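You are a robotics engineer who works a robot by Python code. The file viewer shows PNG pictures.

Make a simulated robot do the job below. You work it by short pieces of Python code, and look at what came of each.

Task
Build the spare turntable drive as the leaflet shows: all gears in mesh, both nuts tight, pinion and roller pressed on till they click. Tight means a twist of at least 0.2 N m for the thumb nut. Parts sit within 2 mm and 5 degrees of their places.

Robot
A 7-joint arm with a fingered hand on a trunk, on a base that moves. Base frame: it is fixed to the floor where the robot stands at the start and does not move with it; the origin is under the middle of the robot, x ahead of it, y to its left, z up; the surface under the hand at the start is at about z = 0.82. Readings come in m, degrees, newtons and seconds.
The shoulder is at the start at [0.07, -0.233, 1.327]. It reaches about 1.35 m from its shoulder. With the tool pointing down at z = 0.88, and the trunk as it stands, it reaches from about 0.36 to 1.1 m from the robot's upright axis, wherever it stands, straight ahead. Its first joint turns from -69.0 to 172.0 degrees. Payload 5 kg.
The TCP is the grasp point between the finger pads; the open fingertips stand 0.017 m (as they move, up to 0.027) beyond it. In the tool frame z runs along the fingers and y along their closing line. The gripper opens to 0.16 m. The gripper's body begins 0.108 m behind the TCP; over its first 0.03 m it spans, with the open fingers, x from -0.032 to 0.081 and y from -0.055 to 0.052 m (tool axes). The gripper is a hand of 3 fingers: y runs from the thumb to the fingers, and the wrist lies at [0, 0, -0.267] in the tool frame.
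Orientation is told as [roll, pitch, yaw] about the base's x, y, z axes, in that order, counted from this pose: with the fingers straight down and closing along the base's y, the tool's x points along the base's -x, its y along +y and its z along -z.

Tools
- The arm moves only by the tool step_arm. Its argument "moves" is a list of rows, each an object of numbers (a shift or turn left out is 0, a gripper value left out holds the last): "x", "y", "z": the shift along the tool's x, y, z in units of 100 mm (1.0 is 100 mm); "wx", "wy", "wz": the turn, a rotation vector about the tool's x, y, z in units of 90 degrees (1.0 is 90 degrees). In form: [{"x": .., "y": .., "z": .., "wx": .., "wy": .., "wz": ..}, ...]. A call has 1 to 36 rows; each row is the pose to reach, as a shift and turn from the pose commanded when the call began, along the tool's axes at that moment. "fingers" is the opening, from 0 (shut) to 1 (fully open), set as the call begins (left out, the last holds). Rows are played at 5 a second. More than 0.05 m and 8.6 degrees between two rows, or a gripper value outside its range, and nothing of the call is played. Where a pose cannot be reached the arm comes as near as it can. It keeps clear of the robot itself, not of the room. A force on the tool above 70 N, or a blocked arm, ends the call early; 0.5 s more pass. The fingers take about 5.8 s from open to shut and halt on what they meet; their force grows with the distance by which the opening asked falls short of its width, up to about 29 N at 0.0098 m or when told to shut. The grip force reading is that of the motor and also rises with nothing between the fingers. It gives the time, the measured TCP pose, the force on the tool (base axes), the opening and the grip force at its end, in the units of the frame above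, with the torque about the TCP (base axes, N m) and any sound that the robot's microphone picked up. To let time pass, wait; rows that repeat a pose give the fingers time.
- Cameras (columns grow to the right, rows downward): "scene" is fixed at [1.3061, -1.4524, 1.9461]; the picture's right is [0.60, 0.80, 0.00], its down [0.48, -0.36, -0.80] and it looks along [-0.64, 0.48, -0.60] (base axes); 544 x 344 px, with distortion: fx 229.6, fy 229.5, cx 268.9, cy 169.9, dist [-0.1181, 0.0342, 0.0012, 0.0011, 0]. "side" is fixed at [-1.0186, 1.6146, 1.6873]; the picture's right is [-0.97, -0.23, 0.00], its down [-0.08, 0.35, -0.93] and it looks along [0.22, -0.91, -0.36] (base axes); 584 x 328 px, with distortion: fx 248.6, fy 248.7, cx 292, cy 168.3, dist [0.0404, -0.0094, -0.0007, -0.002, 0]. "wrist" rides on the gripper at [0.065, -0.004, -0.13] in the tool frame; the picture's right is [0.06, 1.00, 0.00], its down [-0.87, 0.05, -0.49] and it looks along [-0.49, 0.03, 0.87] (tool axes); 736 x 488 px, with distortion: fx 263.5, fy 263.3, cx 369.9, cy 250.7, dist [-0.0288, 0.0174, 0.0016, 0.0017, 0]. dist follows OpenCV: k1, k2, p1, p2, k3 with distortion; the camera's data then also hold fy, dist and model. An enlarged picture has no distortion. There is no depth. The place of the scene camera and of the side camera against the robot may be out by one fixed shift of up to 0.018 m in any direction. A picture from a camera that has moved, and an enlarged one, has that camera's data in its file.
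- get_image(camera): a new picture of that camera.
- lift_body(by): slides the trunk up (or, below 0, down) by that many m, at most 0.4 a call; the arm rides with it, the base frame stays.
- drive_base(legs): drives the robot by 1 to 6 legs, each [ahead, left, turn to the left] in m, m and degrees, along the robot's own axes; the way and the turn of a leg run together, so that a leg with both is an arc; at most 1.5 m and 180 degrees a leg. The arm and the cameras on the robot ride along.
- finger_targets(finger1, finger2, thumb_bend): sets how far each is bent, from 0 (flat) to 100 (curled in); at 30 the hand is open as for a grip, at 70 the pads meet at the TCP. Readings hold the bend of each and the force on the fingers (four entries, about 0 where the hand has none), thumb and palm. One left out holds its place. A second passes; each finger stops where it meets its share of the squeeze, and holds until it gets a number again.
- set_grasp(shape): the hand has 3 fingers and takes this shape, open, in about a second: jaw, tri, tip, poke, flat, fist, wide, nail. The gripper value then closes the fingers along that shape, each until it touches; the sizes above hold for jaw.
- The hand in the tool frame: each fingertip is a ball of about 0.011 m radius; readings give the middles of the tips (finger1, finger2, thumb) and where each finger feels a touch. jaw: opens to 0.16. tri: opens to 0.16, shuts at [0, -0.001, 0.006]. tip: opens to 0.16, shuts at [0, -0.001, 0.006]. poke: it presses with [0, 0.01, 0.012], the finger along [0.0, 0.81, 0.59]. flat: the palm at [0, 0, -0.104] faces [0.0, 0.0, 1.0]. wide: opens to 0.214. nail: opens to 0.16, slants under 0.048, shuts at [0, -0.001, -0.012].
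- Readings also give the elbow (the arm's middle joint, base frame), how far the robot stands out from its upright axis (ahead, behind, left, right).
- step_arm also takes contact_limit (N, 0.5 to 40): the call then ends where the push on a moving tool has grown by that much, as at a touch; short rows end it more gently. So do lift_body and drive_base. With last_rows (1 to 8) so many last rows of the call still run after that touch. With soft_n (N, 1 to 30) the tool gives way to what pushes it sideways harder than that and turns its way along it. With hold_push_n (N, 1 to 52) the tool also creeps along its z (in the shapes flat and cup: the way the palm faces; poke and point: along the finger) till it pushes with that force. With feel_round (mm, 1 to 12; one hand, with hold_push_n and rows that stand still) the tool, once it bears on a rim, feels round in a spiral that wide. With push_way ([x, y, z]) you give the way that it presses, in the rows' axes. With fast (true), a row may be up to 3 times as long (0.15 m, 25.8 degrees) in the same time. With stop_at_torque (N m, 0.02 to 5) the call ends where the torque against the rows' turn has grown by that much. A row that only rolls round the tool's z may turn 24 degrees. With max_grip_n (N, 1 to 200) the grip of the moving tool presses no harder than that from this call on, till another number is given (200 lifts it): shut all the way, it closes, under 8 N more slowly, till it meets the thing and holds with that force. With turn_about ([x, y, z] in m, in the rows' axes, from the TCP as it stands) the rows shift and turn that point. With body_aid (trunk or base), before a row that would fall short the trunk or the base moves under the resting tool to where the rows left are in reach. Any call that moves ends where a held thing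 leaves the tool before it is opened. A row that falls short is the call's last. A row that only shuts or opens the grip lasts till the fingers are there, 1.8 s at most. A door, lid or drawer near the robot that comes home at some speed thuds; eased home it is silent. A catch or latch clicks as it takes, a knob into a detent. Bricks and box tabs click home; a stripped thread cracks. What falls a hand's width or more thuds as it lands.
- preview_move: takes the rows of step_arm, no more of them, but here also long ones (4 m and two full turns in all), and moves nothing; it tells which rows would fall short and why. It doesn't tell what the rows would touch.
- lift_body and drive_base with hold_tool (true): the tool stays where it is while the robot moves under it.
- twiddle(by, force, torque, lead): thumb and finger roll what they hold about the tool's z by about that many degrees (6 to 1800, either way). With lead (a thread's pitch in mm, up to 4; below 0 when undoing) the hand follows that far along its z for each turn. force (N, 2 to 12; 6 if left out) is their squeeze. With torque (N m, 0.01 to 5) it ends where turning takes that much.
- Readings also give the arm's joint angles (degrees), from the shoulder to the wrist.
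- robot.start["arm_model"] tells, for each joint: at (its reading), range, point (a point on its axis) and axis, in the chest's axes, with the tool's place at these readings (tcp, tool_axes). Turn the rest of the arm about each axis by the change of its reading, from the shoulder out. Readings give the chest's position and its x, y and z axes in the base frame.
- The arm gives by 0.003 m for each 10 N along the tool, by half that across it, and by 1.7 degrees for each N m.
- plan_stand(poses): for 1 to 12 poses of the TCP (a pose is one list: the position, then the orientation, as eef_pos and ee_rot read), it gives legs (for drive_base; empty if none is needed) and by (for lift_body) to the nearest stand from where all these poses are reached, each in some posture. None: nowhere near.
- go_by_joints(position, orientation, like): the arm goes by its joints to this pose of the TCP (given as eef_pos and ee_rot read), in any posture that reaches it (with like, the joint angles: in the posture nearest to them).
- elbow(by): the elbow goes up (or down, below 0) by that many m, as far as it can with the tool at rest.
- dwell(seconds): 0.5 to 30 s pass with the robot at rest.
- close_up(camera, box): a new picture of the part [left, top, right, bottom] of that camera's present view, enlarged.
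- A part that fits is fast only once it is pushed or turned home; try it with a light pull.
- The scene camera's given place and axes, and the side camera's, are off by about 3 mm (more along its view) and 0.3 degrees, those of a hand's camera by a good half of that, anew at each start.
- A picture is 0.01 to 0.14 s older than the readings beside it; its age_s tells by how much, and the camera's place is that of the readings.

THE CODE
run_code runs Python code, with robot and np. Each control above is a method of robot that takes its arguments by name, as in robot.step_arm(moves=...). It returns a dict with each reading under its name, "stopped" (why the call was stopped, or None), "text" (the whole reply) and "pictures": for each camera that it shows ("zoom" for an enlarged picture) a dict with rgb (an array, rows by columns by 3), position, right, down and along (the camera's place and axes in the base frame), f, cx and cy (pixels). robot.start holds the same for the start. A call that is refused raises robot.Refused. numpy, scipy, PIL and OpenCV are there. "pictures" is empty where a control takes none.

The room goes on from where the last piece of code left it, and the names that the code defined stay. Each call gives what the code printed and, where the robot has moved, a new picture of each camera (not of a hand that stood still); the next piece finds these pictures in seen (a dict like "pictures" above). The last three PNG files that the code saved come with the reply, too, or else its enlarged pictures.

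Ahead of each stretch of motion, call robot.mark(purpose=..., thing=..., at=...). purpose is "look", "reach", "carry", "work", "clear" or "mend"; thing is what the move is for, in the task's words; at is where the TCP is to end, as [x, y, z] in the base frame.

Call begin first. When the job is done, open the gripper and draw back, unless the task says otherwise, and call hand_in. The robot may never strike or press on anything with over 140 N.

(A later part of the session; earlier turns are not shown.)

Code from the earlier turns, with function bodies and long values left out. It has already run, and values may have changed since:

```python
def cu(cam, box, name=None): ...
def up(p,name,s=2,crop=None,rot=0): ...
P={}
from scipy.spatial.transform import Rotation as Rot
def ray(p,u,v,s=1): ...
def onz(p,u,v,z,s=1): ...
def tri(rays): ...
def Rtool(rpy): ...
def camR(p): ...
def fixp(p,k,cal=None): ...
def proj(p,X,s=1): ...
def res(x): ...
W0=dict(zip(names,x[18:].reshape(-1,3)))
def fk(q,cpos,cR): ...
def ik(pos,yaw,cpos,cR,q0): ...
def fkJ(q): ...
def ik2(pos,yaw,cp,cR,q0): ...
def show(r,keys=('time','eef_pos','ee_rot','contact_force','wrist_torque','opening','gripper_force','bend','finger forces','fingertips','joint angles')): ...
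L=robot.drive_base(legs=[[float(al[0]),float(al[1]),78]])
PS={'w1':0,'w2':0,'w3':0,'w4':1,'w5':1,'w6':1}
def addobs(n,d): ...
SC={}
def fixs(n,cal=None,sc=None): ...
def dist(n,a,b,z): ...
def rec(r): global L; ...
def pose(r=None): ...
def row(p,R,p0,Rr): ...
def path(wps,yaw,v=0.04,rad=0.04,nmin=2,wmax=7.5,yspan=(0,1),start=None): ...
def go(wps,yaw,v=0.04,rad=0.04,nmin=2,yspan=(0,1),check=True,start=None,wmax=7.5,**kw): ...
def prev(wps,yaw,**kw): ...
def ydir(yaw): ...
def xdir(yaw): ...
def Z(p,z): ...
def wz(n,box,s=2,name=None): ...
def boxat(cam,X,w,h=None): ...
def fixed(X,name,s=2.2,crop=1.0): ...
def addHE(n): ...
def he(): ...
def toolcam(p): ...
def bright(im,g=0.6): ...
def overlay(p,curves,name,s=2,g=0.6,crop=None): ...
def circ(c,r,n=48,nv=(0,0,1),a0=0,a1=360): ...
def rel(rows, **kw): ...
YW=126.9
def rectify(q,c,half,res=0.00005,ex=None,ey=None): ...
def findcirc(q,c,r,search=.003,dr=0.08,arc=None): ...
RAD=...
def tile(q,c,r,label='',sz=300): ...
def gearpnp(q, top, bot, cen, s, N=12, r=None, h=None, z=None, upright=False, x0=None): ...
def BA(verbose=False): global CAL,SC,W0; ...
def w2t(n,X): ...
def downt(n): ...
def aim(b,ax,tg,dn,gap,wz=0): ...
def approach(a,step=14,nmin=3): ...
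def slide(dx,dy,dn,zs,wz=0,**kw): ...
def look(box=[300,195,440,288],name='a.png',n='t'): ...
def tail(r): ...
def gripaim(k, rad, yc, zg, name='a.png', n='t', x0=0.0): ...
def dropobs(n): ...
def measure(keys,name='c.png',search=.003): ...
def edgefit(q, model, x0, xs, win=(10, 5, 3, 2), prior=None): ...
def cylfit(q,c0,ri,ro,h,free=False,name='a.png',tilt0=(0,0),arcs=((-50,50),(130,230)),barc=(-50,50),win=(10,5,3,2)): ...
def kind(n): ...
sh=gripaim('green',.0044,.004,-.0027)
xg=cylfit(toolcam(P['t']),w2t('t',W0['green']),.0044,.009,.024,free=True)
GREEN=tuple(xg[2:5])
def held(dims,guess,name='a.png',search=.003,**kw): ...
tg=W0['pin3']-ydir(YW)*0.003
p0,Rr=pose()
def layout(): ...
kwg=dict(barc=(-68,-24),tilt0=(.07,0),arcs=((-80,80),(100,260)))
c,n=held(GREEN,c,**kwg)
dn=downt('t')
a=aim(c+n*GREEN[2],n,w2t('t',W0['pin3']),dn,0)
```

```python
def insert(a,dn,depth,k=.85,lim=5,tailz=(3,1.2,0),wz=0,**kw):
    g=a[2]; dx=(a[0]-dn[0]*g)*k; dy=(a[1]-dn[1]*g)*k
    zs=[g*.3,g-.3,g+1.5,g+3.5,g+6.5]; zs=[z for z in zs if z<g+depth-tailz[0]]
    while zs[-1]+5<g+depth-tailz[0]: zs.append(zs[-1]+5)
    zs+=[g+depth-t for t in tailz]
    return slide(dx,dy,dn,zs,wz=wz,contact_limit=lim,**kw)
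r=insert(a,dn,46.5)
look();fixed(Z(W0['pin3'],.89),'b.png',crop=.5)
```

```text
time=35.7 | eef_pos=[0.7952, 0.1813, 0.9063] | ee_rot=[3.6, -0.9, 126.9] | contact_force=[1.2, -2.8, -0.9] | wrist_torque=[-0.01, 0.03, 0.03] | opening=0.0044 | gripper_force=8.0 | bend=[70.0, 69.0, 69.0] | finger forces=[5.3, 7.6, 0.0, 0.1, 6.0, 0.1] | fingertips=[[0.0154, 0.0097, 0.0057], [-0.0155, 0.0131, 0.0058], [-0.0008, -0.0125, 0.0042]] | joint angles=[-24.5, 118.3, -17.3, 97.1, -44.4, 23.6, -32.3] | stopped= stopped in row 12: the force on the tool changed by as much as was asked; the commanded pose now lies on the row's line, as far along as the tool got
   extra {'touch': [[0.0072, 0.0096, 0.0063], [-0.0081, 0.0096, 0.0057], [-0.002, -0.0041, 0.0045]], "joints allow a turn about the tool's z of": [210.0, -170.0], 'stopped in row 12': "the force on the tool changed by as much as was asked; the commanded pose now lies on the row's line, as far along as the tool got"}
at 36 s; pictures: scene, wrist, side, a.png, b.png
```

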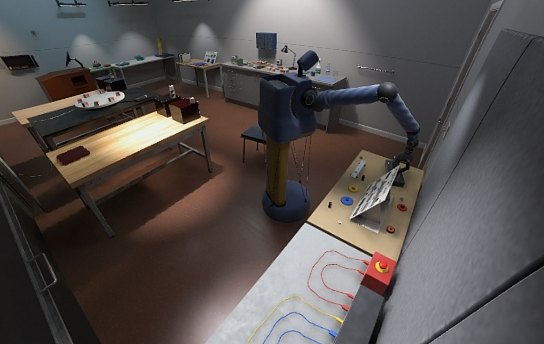

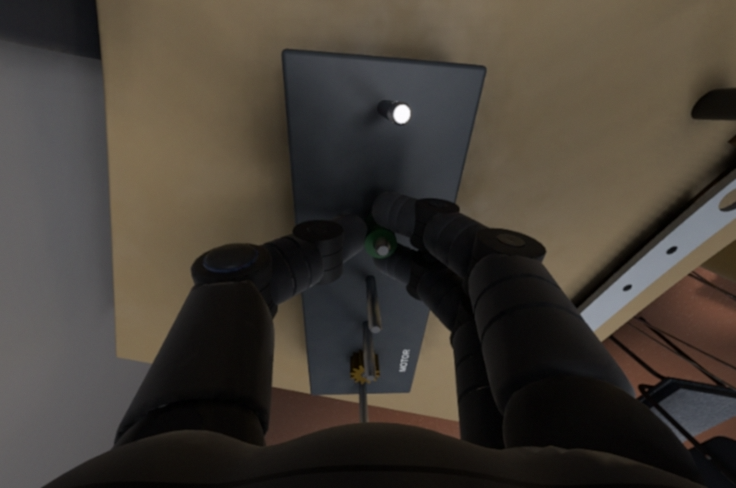

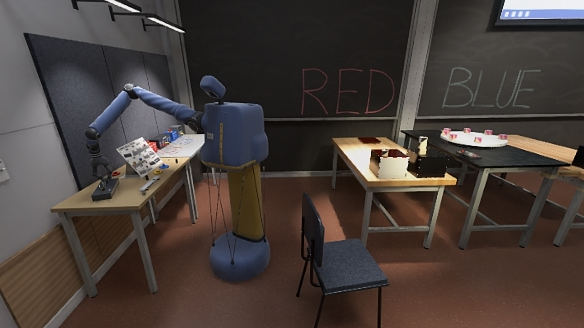

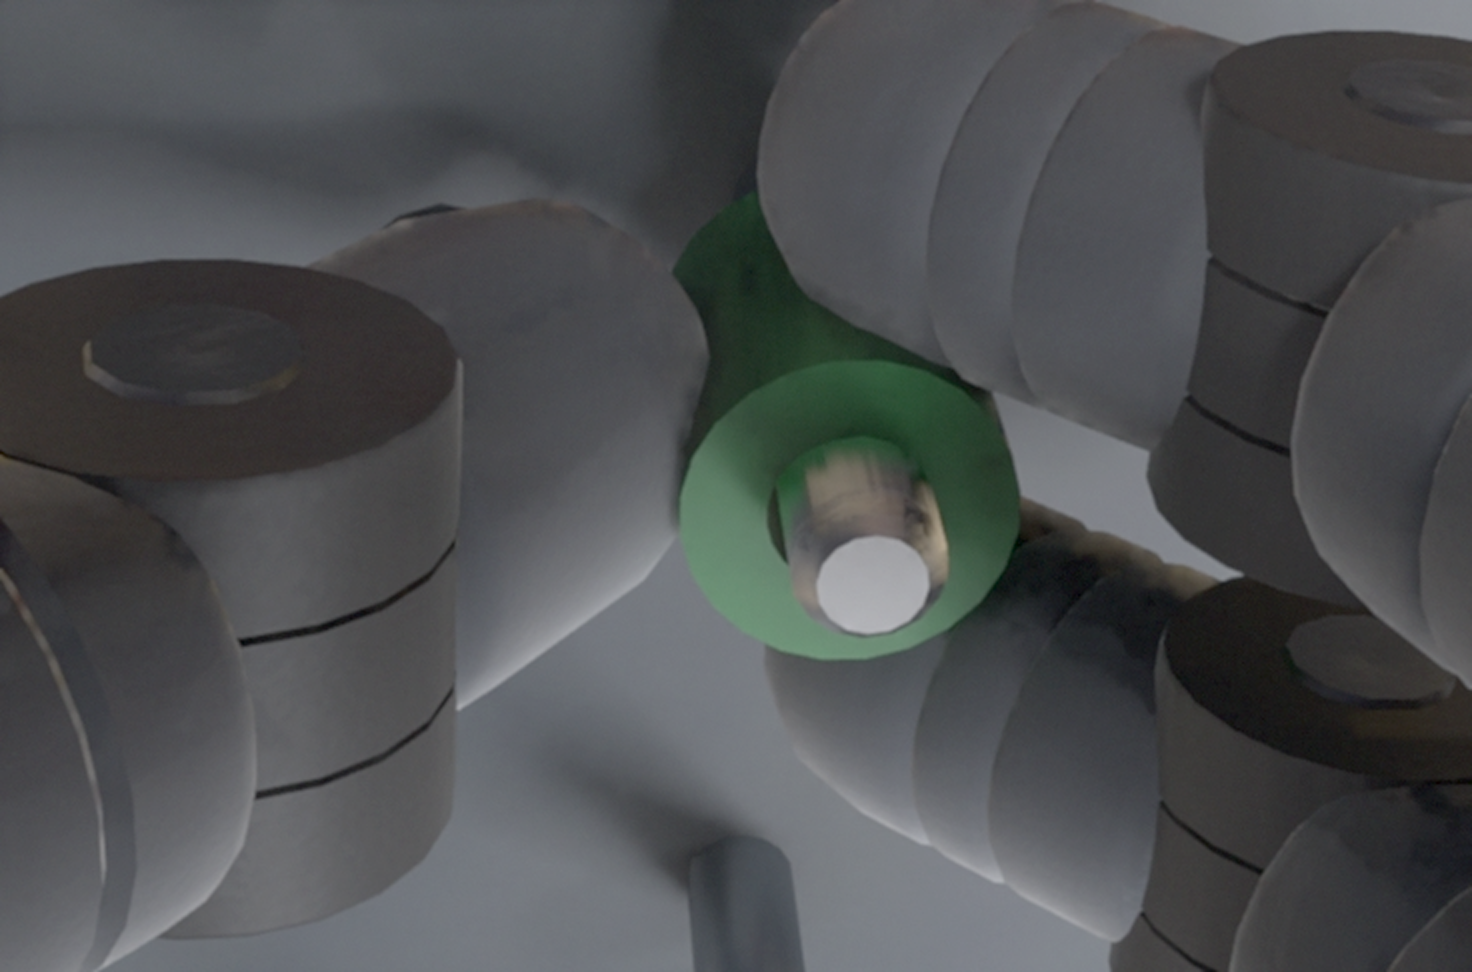

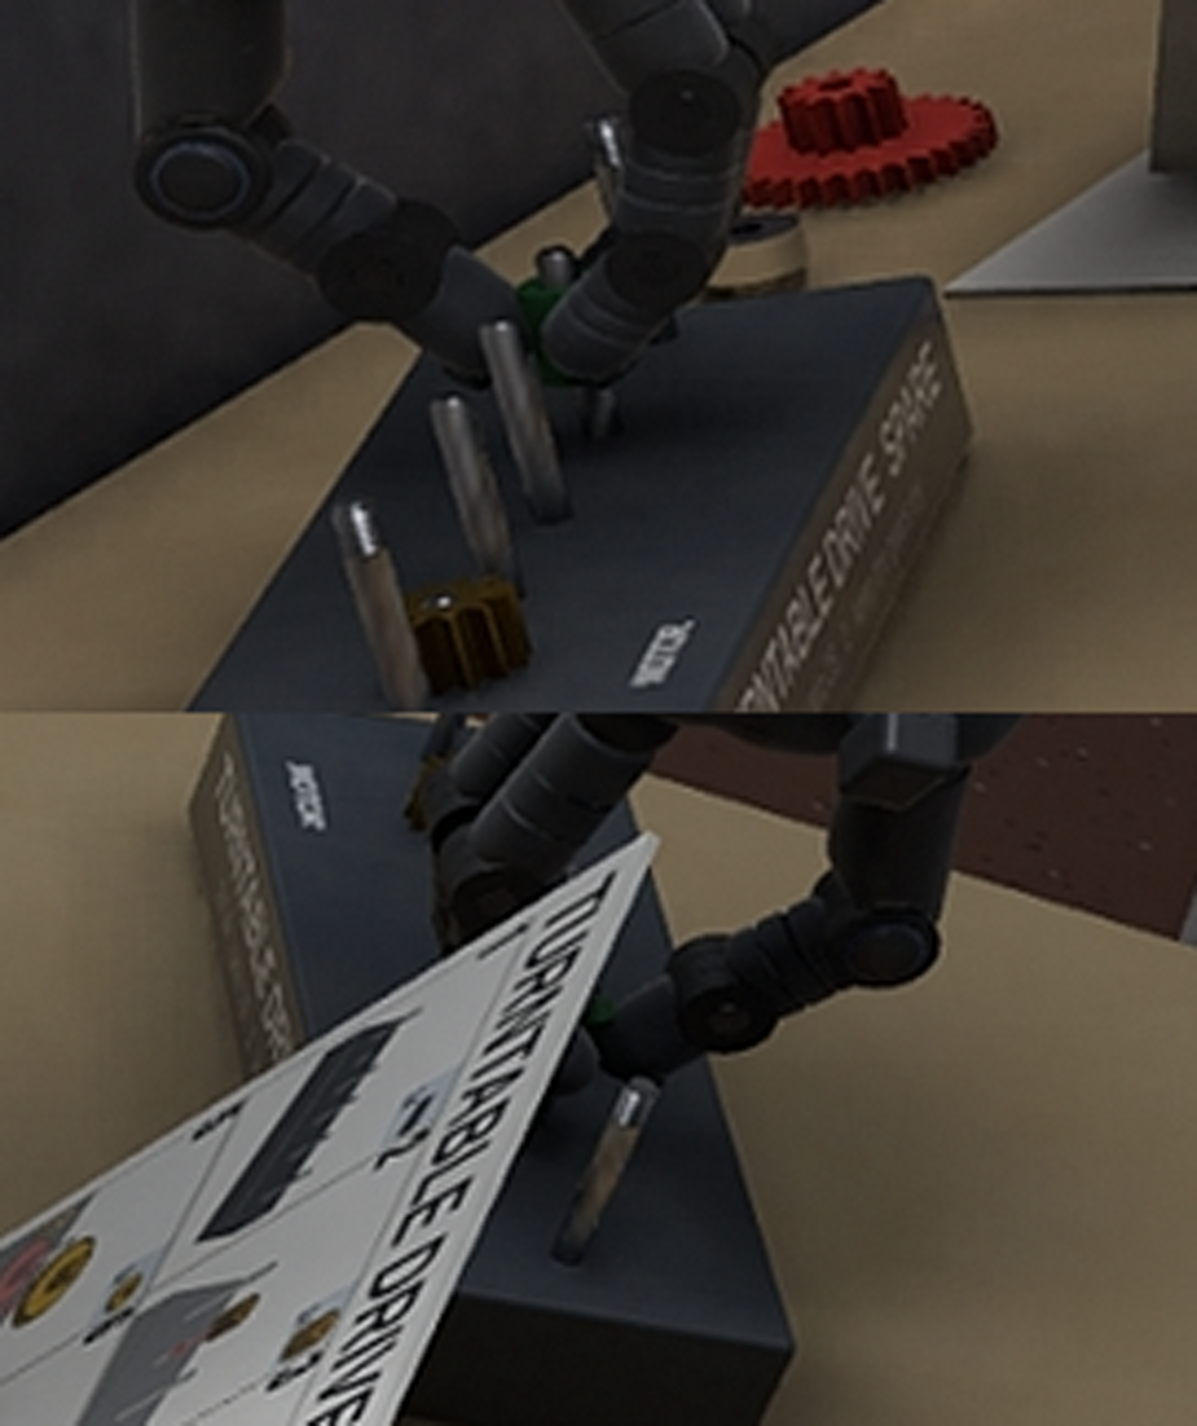

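```python
r=slide(.7,.2,dn,[3,7,11,14,15.5],contact_limit=7)
robot.mark(purpose='clear',thing='green sleeve',at=[0.795,0.181,0.96])
r=rel([[0,0,0]],fingers=0.024/0.16)
M=measure(['pin3','pin2','studB']);BA();layout()
look();fixed(Z(W0['pin3'],.89),'b.png',crop=.5)
```

```text
time=37.1 | eef_pos=[0.7946, 0.1811, 0.8895] | ee_rot=[3.6, -0.9, 126.9] | contact_force=[1.6, -3.7, 0.0] | wrist_torque=[-0.02, 0.01, 0.0] | opening=0.0045 | gripper_force=8.5 | bend=[70.0, 69.0, 69.0] | finger forces=[5.6, 7.6, 0.1, 0.1, 6.3, 0.0] | fingertips=[[0.0154, 0.0097, 0.0057], [-0.0155, 0.0131, 0.0058], [-0.0008, -0.0125, 0.0042]] | joint angles=[-26.4, 117.5, -16.3, 96.6, -43.9, 22.7, -32.3] | stopped= None
   extra {'touch': [[0.007, 0.0092, 0.0052], [-0.0084, 0.0096, 0.0061], [-0.0023, -0.0035, 0.0051]], "joints allow a turn about the tool's z of": [210.0, -170.0]}
time=38.6 | eef_pos=[0.7963, 0.1821, 0.8924] | ee_rot=[3.6, -1.0, 126.9] | contact_force=[-0.1, -0.5, -0.4] | wrist_torque=[0.0, -0.01, -0.01] | opening=0.0252 | gripper_force=0.0 | bend=[64.0, 64.0, 64.0] | finger forces=[0.1, 0.1, 0.0, 0.0, 0.1, 0.1] | fingertips=[[0.0146, 0.0231, 0.0062], [-0.0153, 0.0234, 0.0061], [0.0007, -0.0245, 0.0037]] | joint angles=[-26.3, 117.4, -16.3, 96.6, -43.9, 22.7, -32.3] | stopped= None
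   extra {'mean force': [0.56, -1.37, 0.17], "joints allow a turn about the tool's z of": [210.0, -170.0]}
w130 pin3 off [-0.06 -0.15  0.  ] r 2.81
w131 pin2 off [-0.2  -0.26  0.  ] r 2.82
w132 studB off [ 0.14 -0.31  0.  ] r 3.02
wrist [-0.2 -0.6 -0.6 -0.7  2.1 -0.4] sd [0.6 1.1 1.6 1.3 1.4 1.3] worst [('studB', 'scA', 1.9), ('studB', 'sideB', 1.3), ('leafBR', 'sideA', 1.2)] last [-0.   0.1  0.3 -0.2 -0.7  1.2]
126.85676132798554 {'studA': (0.0, 0.0, 929.6), 'motor': (38.56, 0.09, 889.4), 'pin1': (82.88, 0.01, 921.7), 'pin2': (131.56, -0.01, 921.7), 'pin3': (186.03, -0.03, 918.5), 'studB': (250.24, 0.0, 929.5)}
[82.48, 131.0, 185.45, 249.64]
at 39 s; pictures: scene, wrist, side, c.png, a.png, b.png
```

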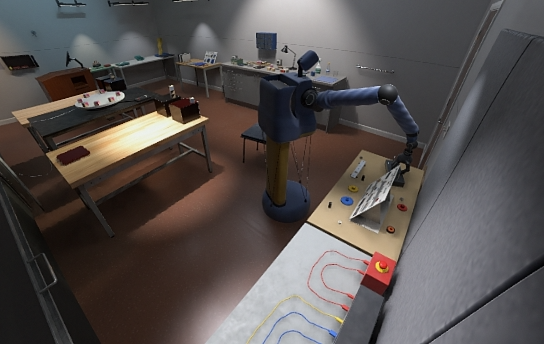

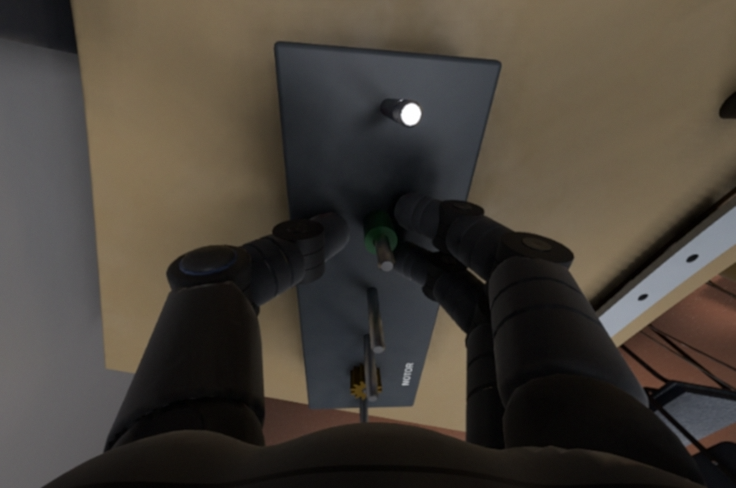

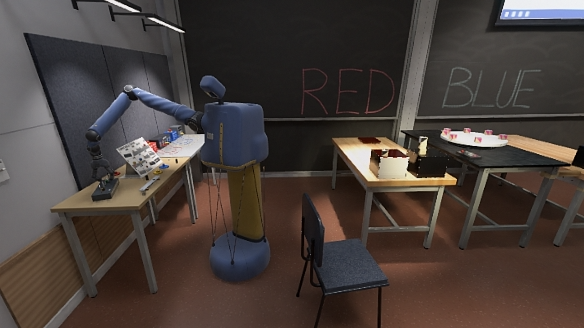

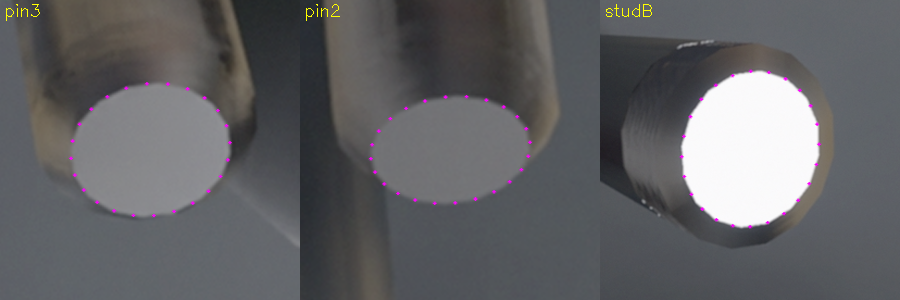

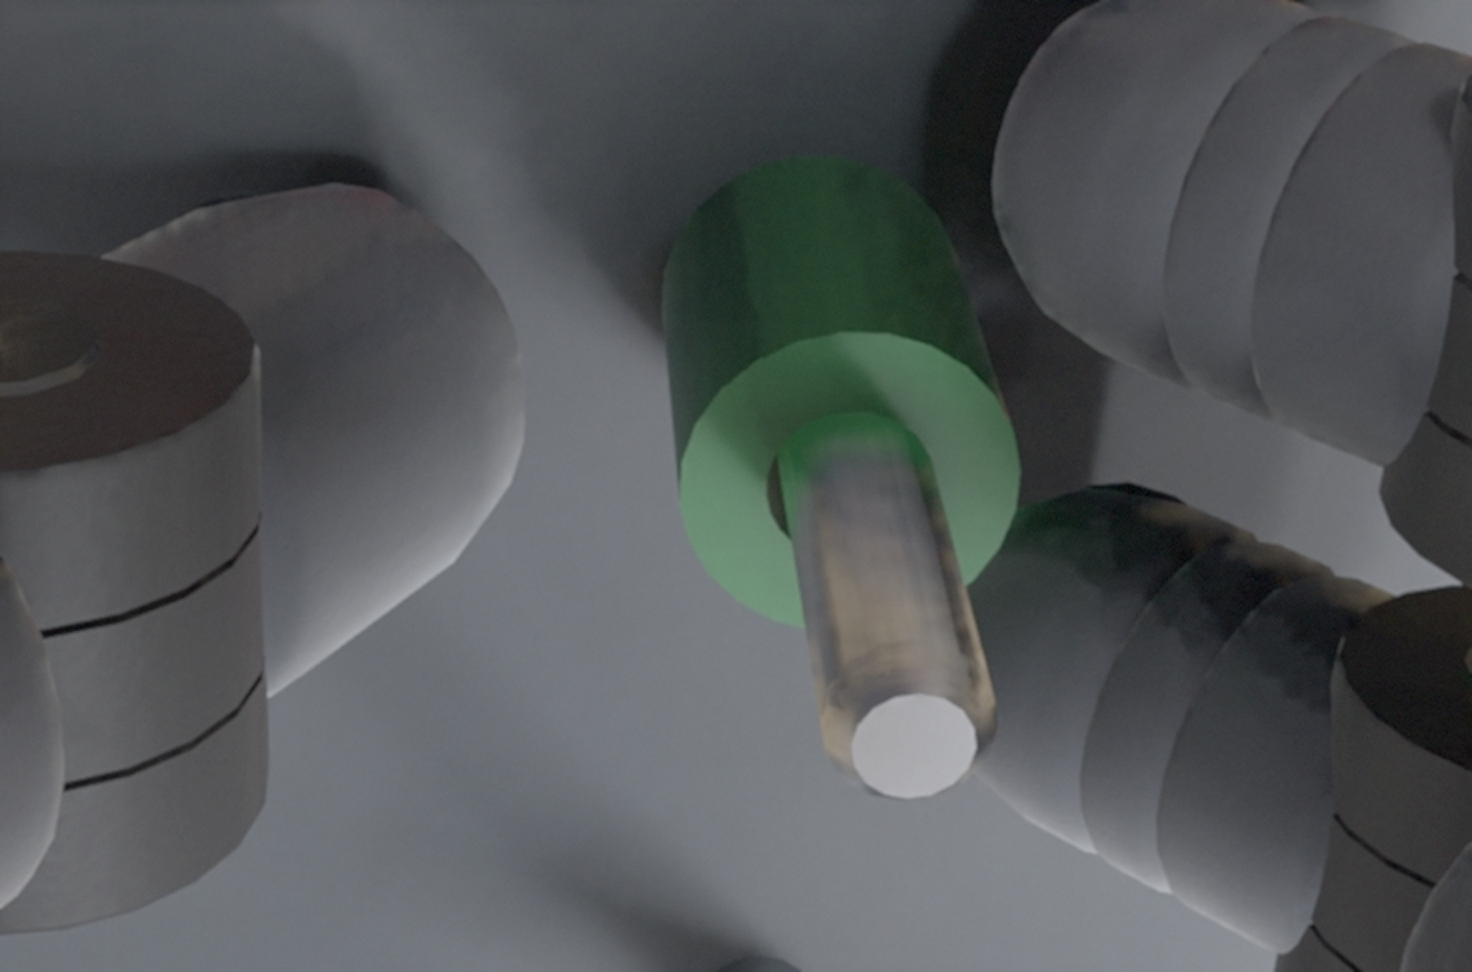

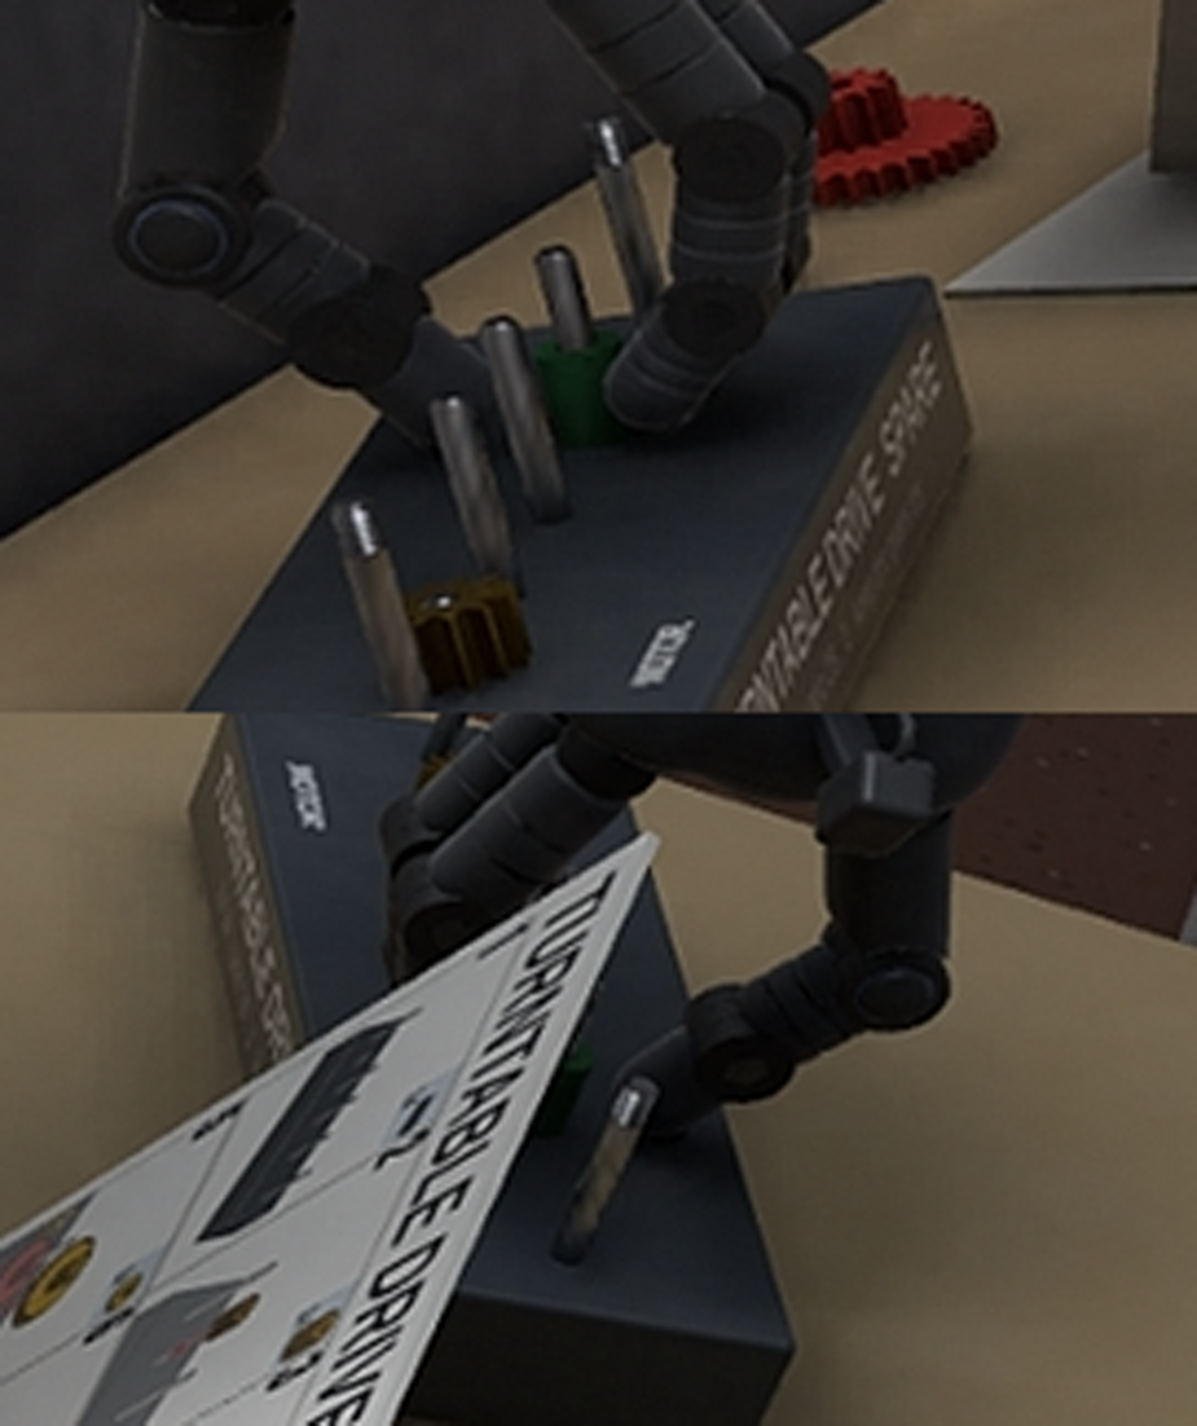

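```python
TL,TR,BR,BL=[W0[k] for k in ('leafTL','leafTR','leafBR','leafBL')]
LEAF=np.array([BL+(BR-BL)*a+(TL-BL)*b for a in np.linspace(0,1,43) for b in np.linspace(0,1,31)])
NRM=np.array([.957,.289,0])
for f_ in ([.978,-.327,.82],[.906,-.085,.82]):
    LEAF=np.vstack([LEAF,[np.array(f_)-NRM*d+[0,0,z] for z in np.arange(0,.25,.01) for d in (0,.02)]])
from scipy.spatial import cKDTree
LT=cKDTree(LEAF)
def handspheres(op):
    y=op/2+.011; S_=[]
    for x,sg,r_ in ((.015,1,.014),(-.015,1,.014),(0,-1,.018)):
        J=np.array([[x,sg*y,.006],[x,sg*(y*.75+.026),-.014],[x,sg*(y*.4+.051),-.055],[x,sg*.035,-.11]])
        for i in range(3): S_+=[(*p,r_) for p in np.linspace(J[i],J[i+1],4)]
    S_+=[(0,.022,-.13,.036),(0,-.022,-.13,.036),(-.032,-.015,-.12,.018),(.066,-.004,-.135,.02),(.045,0,-.15,.015),(0,0,-.18,.035),(0,0,-.22,.038),(0,0,-.267,.042)]
    return np.array(S_)
def clearance(rows,op0,op1=None,arm=True):
    p0,Rr=pose();op1=op0 if op1 is None else op1;out=[];q=np.array(L['joint angles']);cp=np.array(L['chest position']);cR=np.array(L['chest axes']).T;oa=[]
    for i,m in enumerate(rows):
        p=p0+Rr@np.array([m['x'],m['y'],m['z']])/10;R=Rr@Rot.from_rotvec(np.array([m['wx'],m['wy'],m['wz']])*np.pi/2).as_matrix()
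        op=op0+np.clip(op1-op0,-.005*i,.005*i);H=handspheres(op);out.append((LT.query(H[:,:3]@R.T+p)[0]-H[:,3]).min())
        for it in range(4):
            pp,RR,J,pts=fkJ(q);q=q+np.degrees(np.linalg.pinv(J)@np.r_[cR.T@(p-cp)-pp,Rot.from_matrix(cR.T@R@RR.T).as_rotvec()])
        pts=pts@cR.T+cp;oa.append(LT.query(np.vstack([np.linspace(pts[3],pts[4],20),np.linspace(pts[4],pts[5],5)]))[0].min()-.05)
    print('hand',(np.array(out)*1000).astype(int).tolist(),'\narm',int(min(oa)*1000),'q end',q.round())
p0,_=pose()
r=go([Z(p0,.975)],YW,v=.03)
r=rec(robot.set_grasp(shape='nail'));show(r)
yw=112;g=W0['white']-ydir(yw)*.004
wp=[[.61,.06,.99],[.745,-.42,.96],Z(g,.93),Z(g,.865)]
rows=path(wp,yw,rad=[.1,.1,.04],v=.045);clearance(rows,.16,.03);print(robot.preview_move(moves=rows)['text'])
```

```text
time=39.9 | eef_pos=[0.798, 0.1814, 0.9741] | ee_rot=[0.3, -0.2, 126.7] | contact_force=[0.2, -0.2, -0.2] | wrist_torque=[-0.03, -0.01, 0.0] | opening=0.025 | gripper_force=0.1 | bend=[64.0, 64.0, 64.0] | finger forces=[0.0, 0.0, 0.0, 0.1, 0.0, 0.0] | fingertips=[[0.0146, 0.0231, 0.0062], [-0.0153, 0.0234, 0.0061], [0.0007, -0.0245, 0.0037]] | joint angles=[-15.5, 121.5, -21.6, 100.6, -46.3, 23.2, -31.5] | stopped= None
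   extra {"joints allow a turn about the tool's z of": [210.0, -160.0]}
time=40.8 | eef_pos=[0.7977, 0.1813, 0.9744] | ee_rot=[0.4, -0.2, 126.7] | contact_force=[-0.1, -0.4, 0.0] | wrist_torque=[-0.01, 0.02, -0.02] | opening=0.1596 | gripper_force=0.1 | bend=[31.0, 31.0, 32.0] | finger forces=[0.1, 0.0, 0.0, 0.1, 0.1, 0.0] | fingertips=[[0.0154, 0.0892, 0.007], [-0.015, 0.0894, 0.0063], [-0.0004, -0.0897, 0.0059]] | joint angles=[-15.5, 121.5, -21.6, 100.6, -46.3, 23.2, -31.5] | stopped= None
hand [122, 114, 110, 118, 134, 140, 111, 79, 55, 51, 52, 54, 55, 56, 58, 58, 55, 50, 39, 37, 40, 38, 37] 
arm 142 q end [  38.  128. -120.   92.  -14.   27.  -60.]
every row is in reach
fingertips at the last pose, as now bent (base frame): [[0.734, -0.574, 0.856], [0.723, -0.546, 0.856], [0.894, -0.493, 0.858]]
at 41 s; pictures: scene, wrist, side
```

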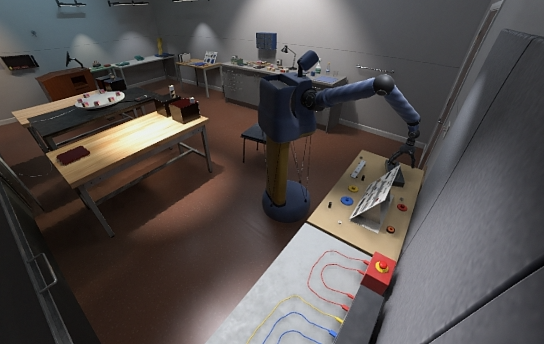

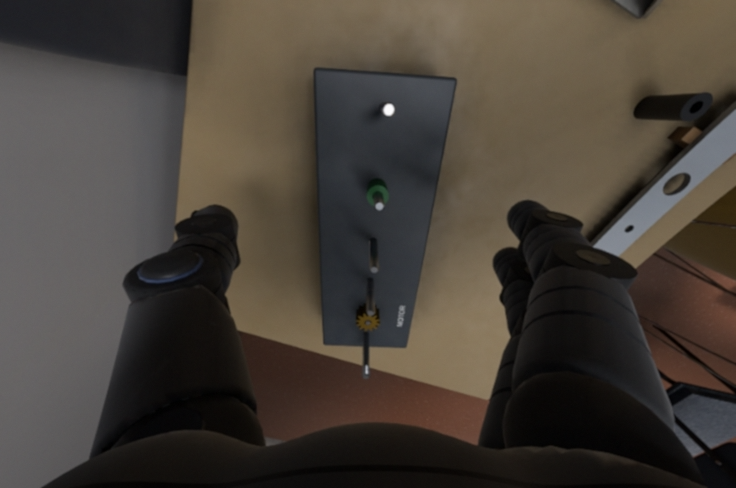

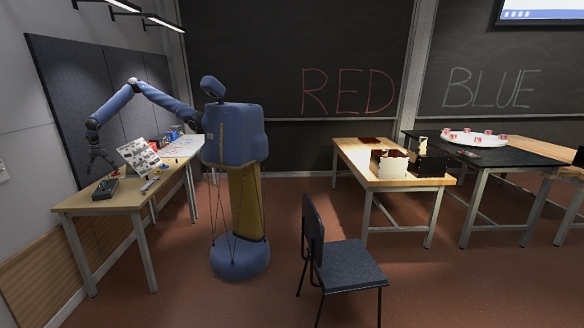

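```python
M=measure(['pin3','pin2','pin1','studB','studA','brH3','brH4','spacerL'],'b.png');addHE(M['pin3'][0])
robot.mark(purpose='reach',thing='white sleeve',at=Z(g,.825).tolist())
r=rec(robot.step_arm(moves=rows,fingers=.028/.16));show(r)
M=measure(['white','spacerR']);BA();addHE(M['white'][0]);layout()
sh=gripaim('white',.0044,.004,0)
xw=cylfit(toolcam(P['t']),w2t('t',W0['white']),.0044,.009,.012,free=True);print(W0['white'])
```

```text
w133 pin3 off [ 0.7  -0.13  0.  ] r 2.85
w134 pin2 off [ 0.6  -0.01  0.  ] r 2.82
w135 pin1 off [0.52 0.11 0.  ] r 2.87
w136 studB off [ 0.67 -0.28  0.  ] r 3.04
w137 studA off [0.39 0.36 0.  ] r 3.04
w138 brH3 off [0.98 0.12 0.  ] r 4.57
w139 brH4 off [1.04 0.18 0.  ] r 11.64
w140 spacerL off [0.86 0.1  0.  ] r 4.33
time=46.6 | eef_pos=[0.8107, -0.5281, 0.864] | ee_rot=[-0.3, 0.3, 112.0] | contact_force=[0.1, 0.4, 0.7] | wrist_torque=[-0.01, -0.01, -0.01] | opening=0.0283 | gripper_force=0.1 | bend=[68.0, 68.0, 54.0] | finger forces=[0.0, 0.0, 0.0, 0.1, 0.1, 0.0] | fingertips=[[0.0155, 0.0253, -0.0123], [-0.0154, 0.0254, -0.0125], [0.0007, -0.0269, -0.0129]] | joint angles=[36.4, 128.3, -119.6, 93.5, -13.0, 25.8, -59.1] | stopped= None
   extra {"joints allow a turn about the tool's z of": [260.0, -140.0]}
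w141 white off [-0.17 -0.34  0.  ] r 4.35
w142 spacerR off [-1.53 -3.11  0.  ] r 4.86
wrist [-0.4 -0.6 -0.5 -0.4  2.2  0.4] sd [0.6 1.1 1.5 1.2 1.4 1.2] worst [('spacerR', 'w1', 2.0), ('studB', 'scA', 1.9), ('white', 'w1', 1.8)] last [-0.4 -0.   0.6  0.1 -1.1 12.2]
126.82447106774396 {'studA': (0.0, 0.0, 929.6), 'motor': (38.53, 0.07, 889.3), 'pin1': (82.85, 0.01, 921.6), 'pin2': (131.55, -0.0, 921.6), 'pin3': (186.13, -0.01, 918.5), 'studB': (250.34, 0.0, 929.5)}
[82.53, 131.08, 185.57, 249.83]
white in tool [-0.86    3.0755 31.179 ] r 4.30457819518666 down [-0.0041 -0.0022  1.    ] shift [-0.86   -0.9245 31.179 ]
xy,ri,ro,h [-0.8644  3.0817  4.315   8.9587 11.5924] q 1.0
[ 0.8089 -0.5273  0.8316]
at 47 s; pictures: scene, wrist, side, b.png, c.png, a.png
```

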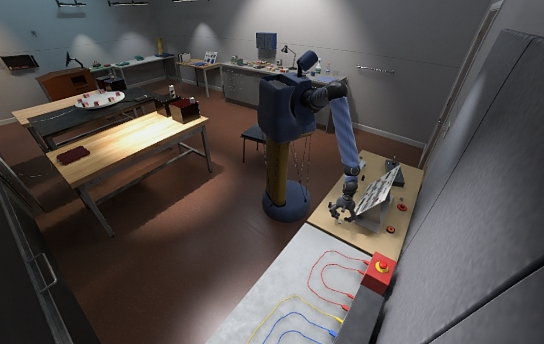

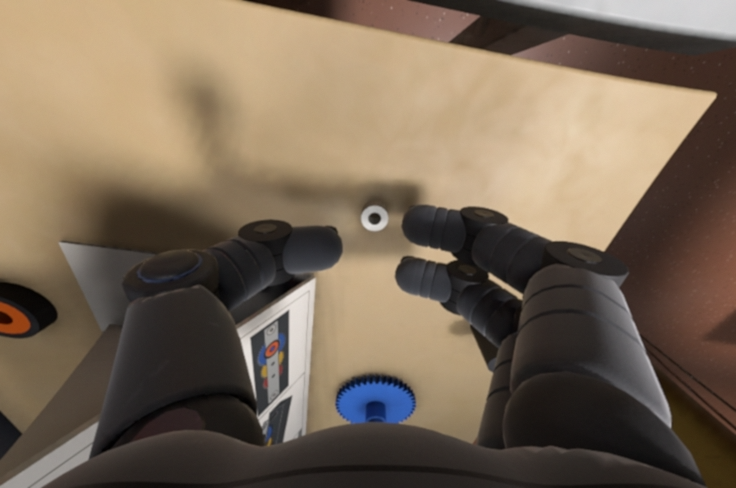

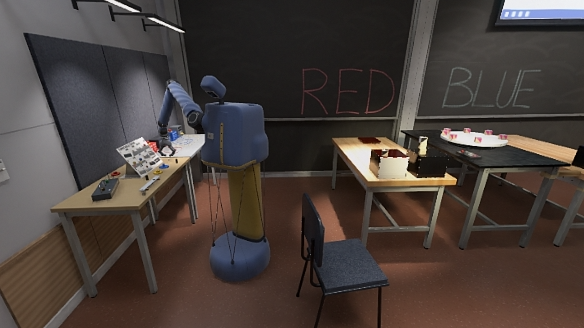

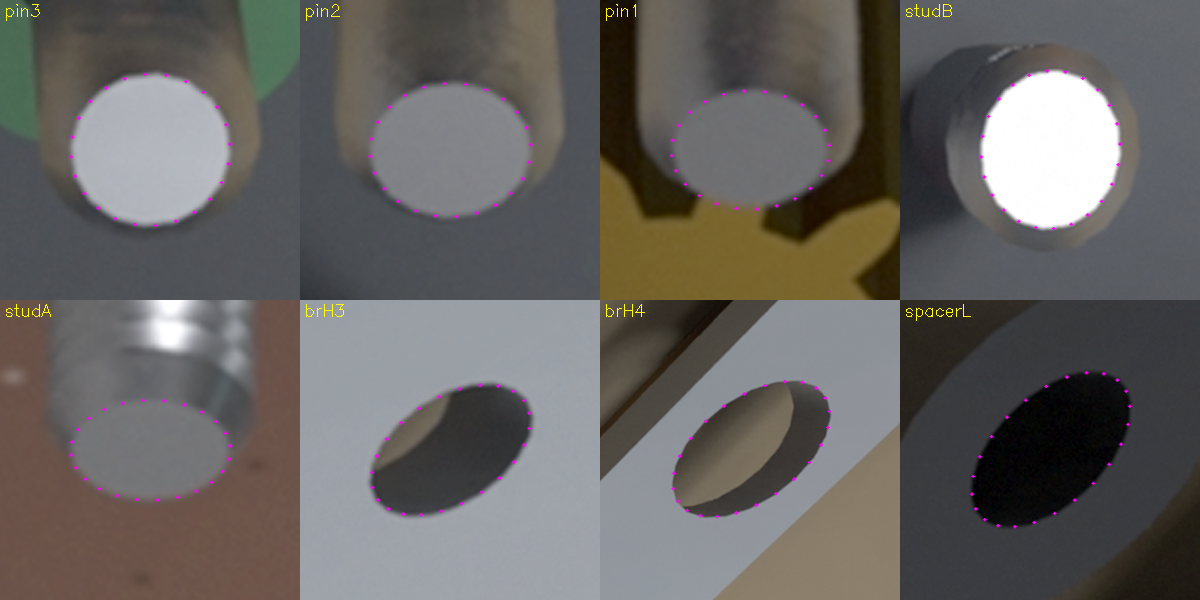

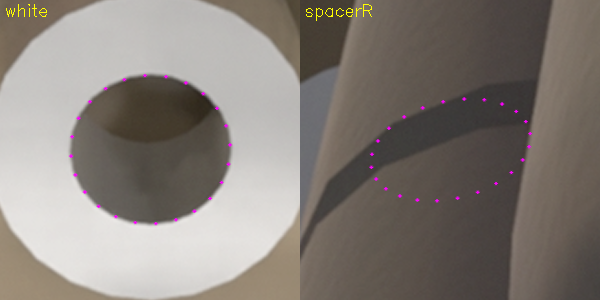

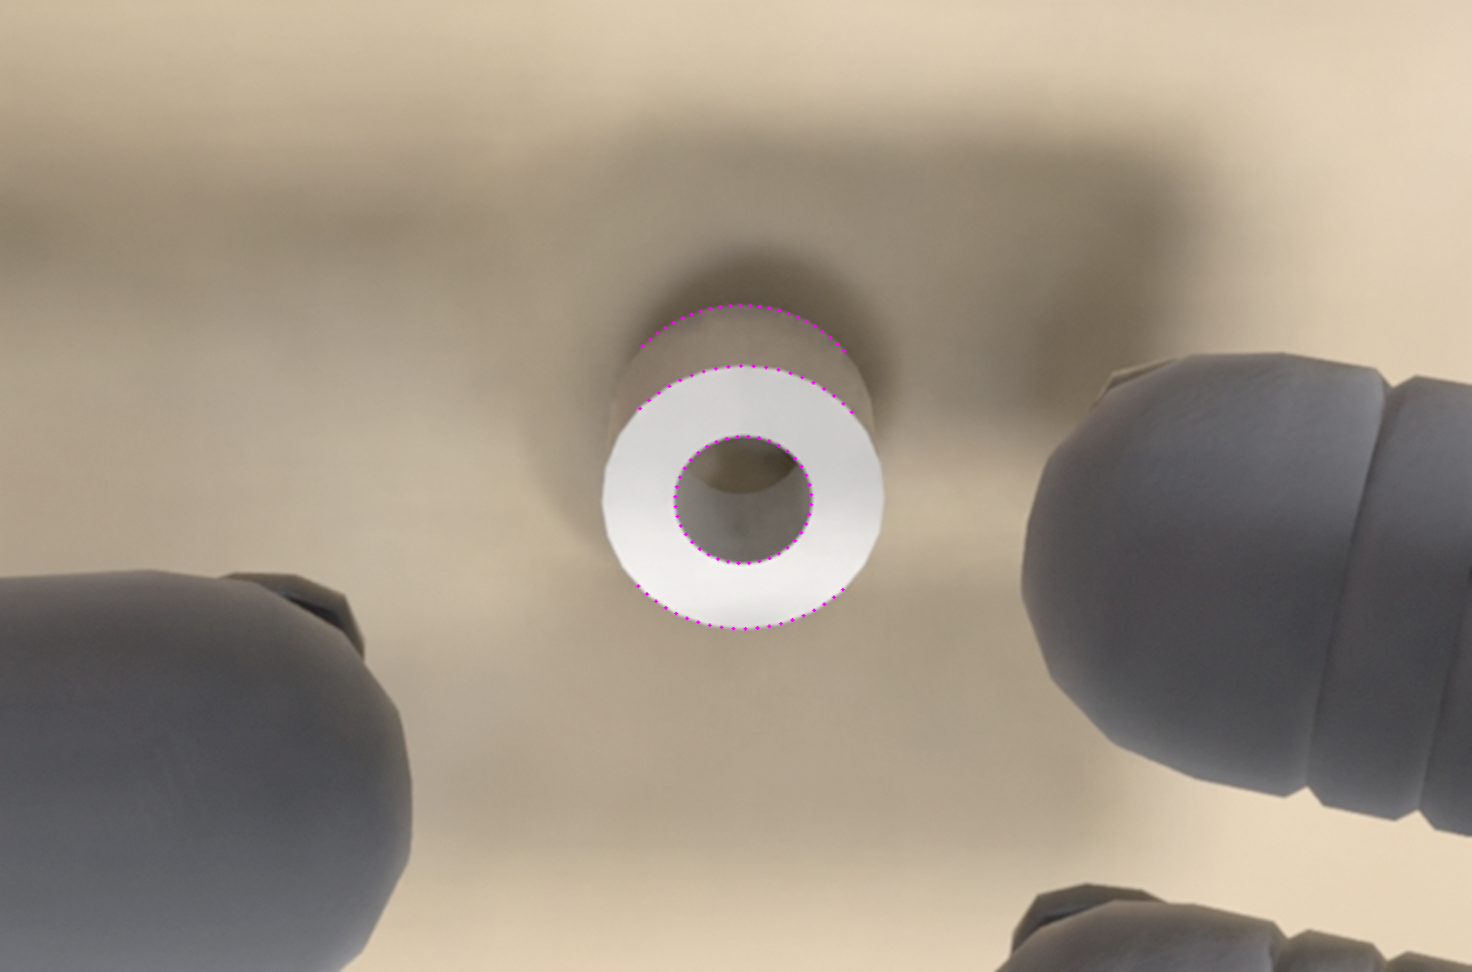

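```python
dropobs('w142');SC[PS['w142']]=np.zeros(6);BA()
sh=gripaim('white',.0044,.004,0,name=None)
xw=cylfit(toolcam(P['t']),w2t('t',W0['white']),.0044,.009,.012,free=True,name=None);print(W0['white'])
p=cu('scene',boxat('scene',[.81,-.528,.87],70));up(bright(p['rgb']),'b.png',5,crop=[132,73,412,273])
wz('t2',[300,195,460,305]);q=toolcam(P['t2'])
overlay(q,[circ(t,r_,nv=np.array(t)-q['position']) for t,r_ in zip([[.015,.0253,-.0123],[-.015,.0253,-.0123],[0,-.0269,-.0129]],(.0107,.0107,.0125))],'a.png');
```

```text
wrist [-0.3 -0.6 -0.5 -0.6  2.3 -0.2] sd [0.6 1.  1.6 1.2 1.3 1.1] worst [('studB', 'scA', 1.9), ('studB', 'sideB', 1.4), ('leafBR', 'sideA', 1.2)] last [-0.1  0.   0.  -0.  -0.1 -0. ]
white in tool [-1.1087  3.2203 31.7198] r 4.3227946671582655 down [-0.0036  0.0029  1.    ] shift [-1.1087 -0.7797 31.7198]
xy,ri,ro,h [-1.114   3.2262  4.3283  8.9886 11.6269] q 1.0
[ 0.8086 -0.5275  0.8316]
at 47 s; pictures: b.png, a.png
```

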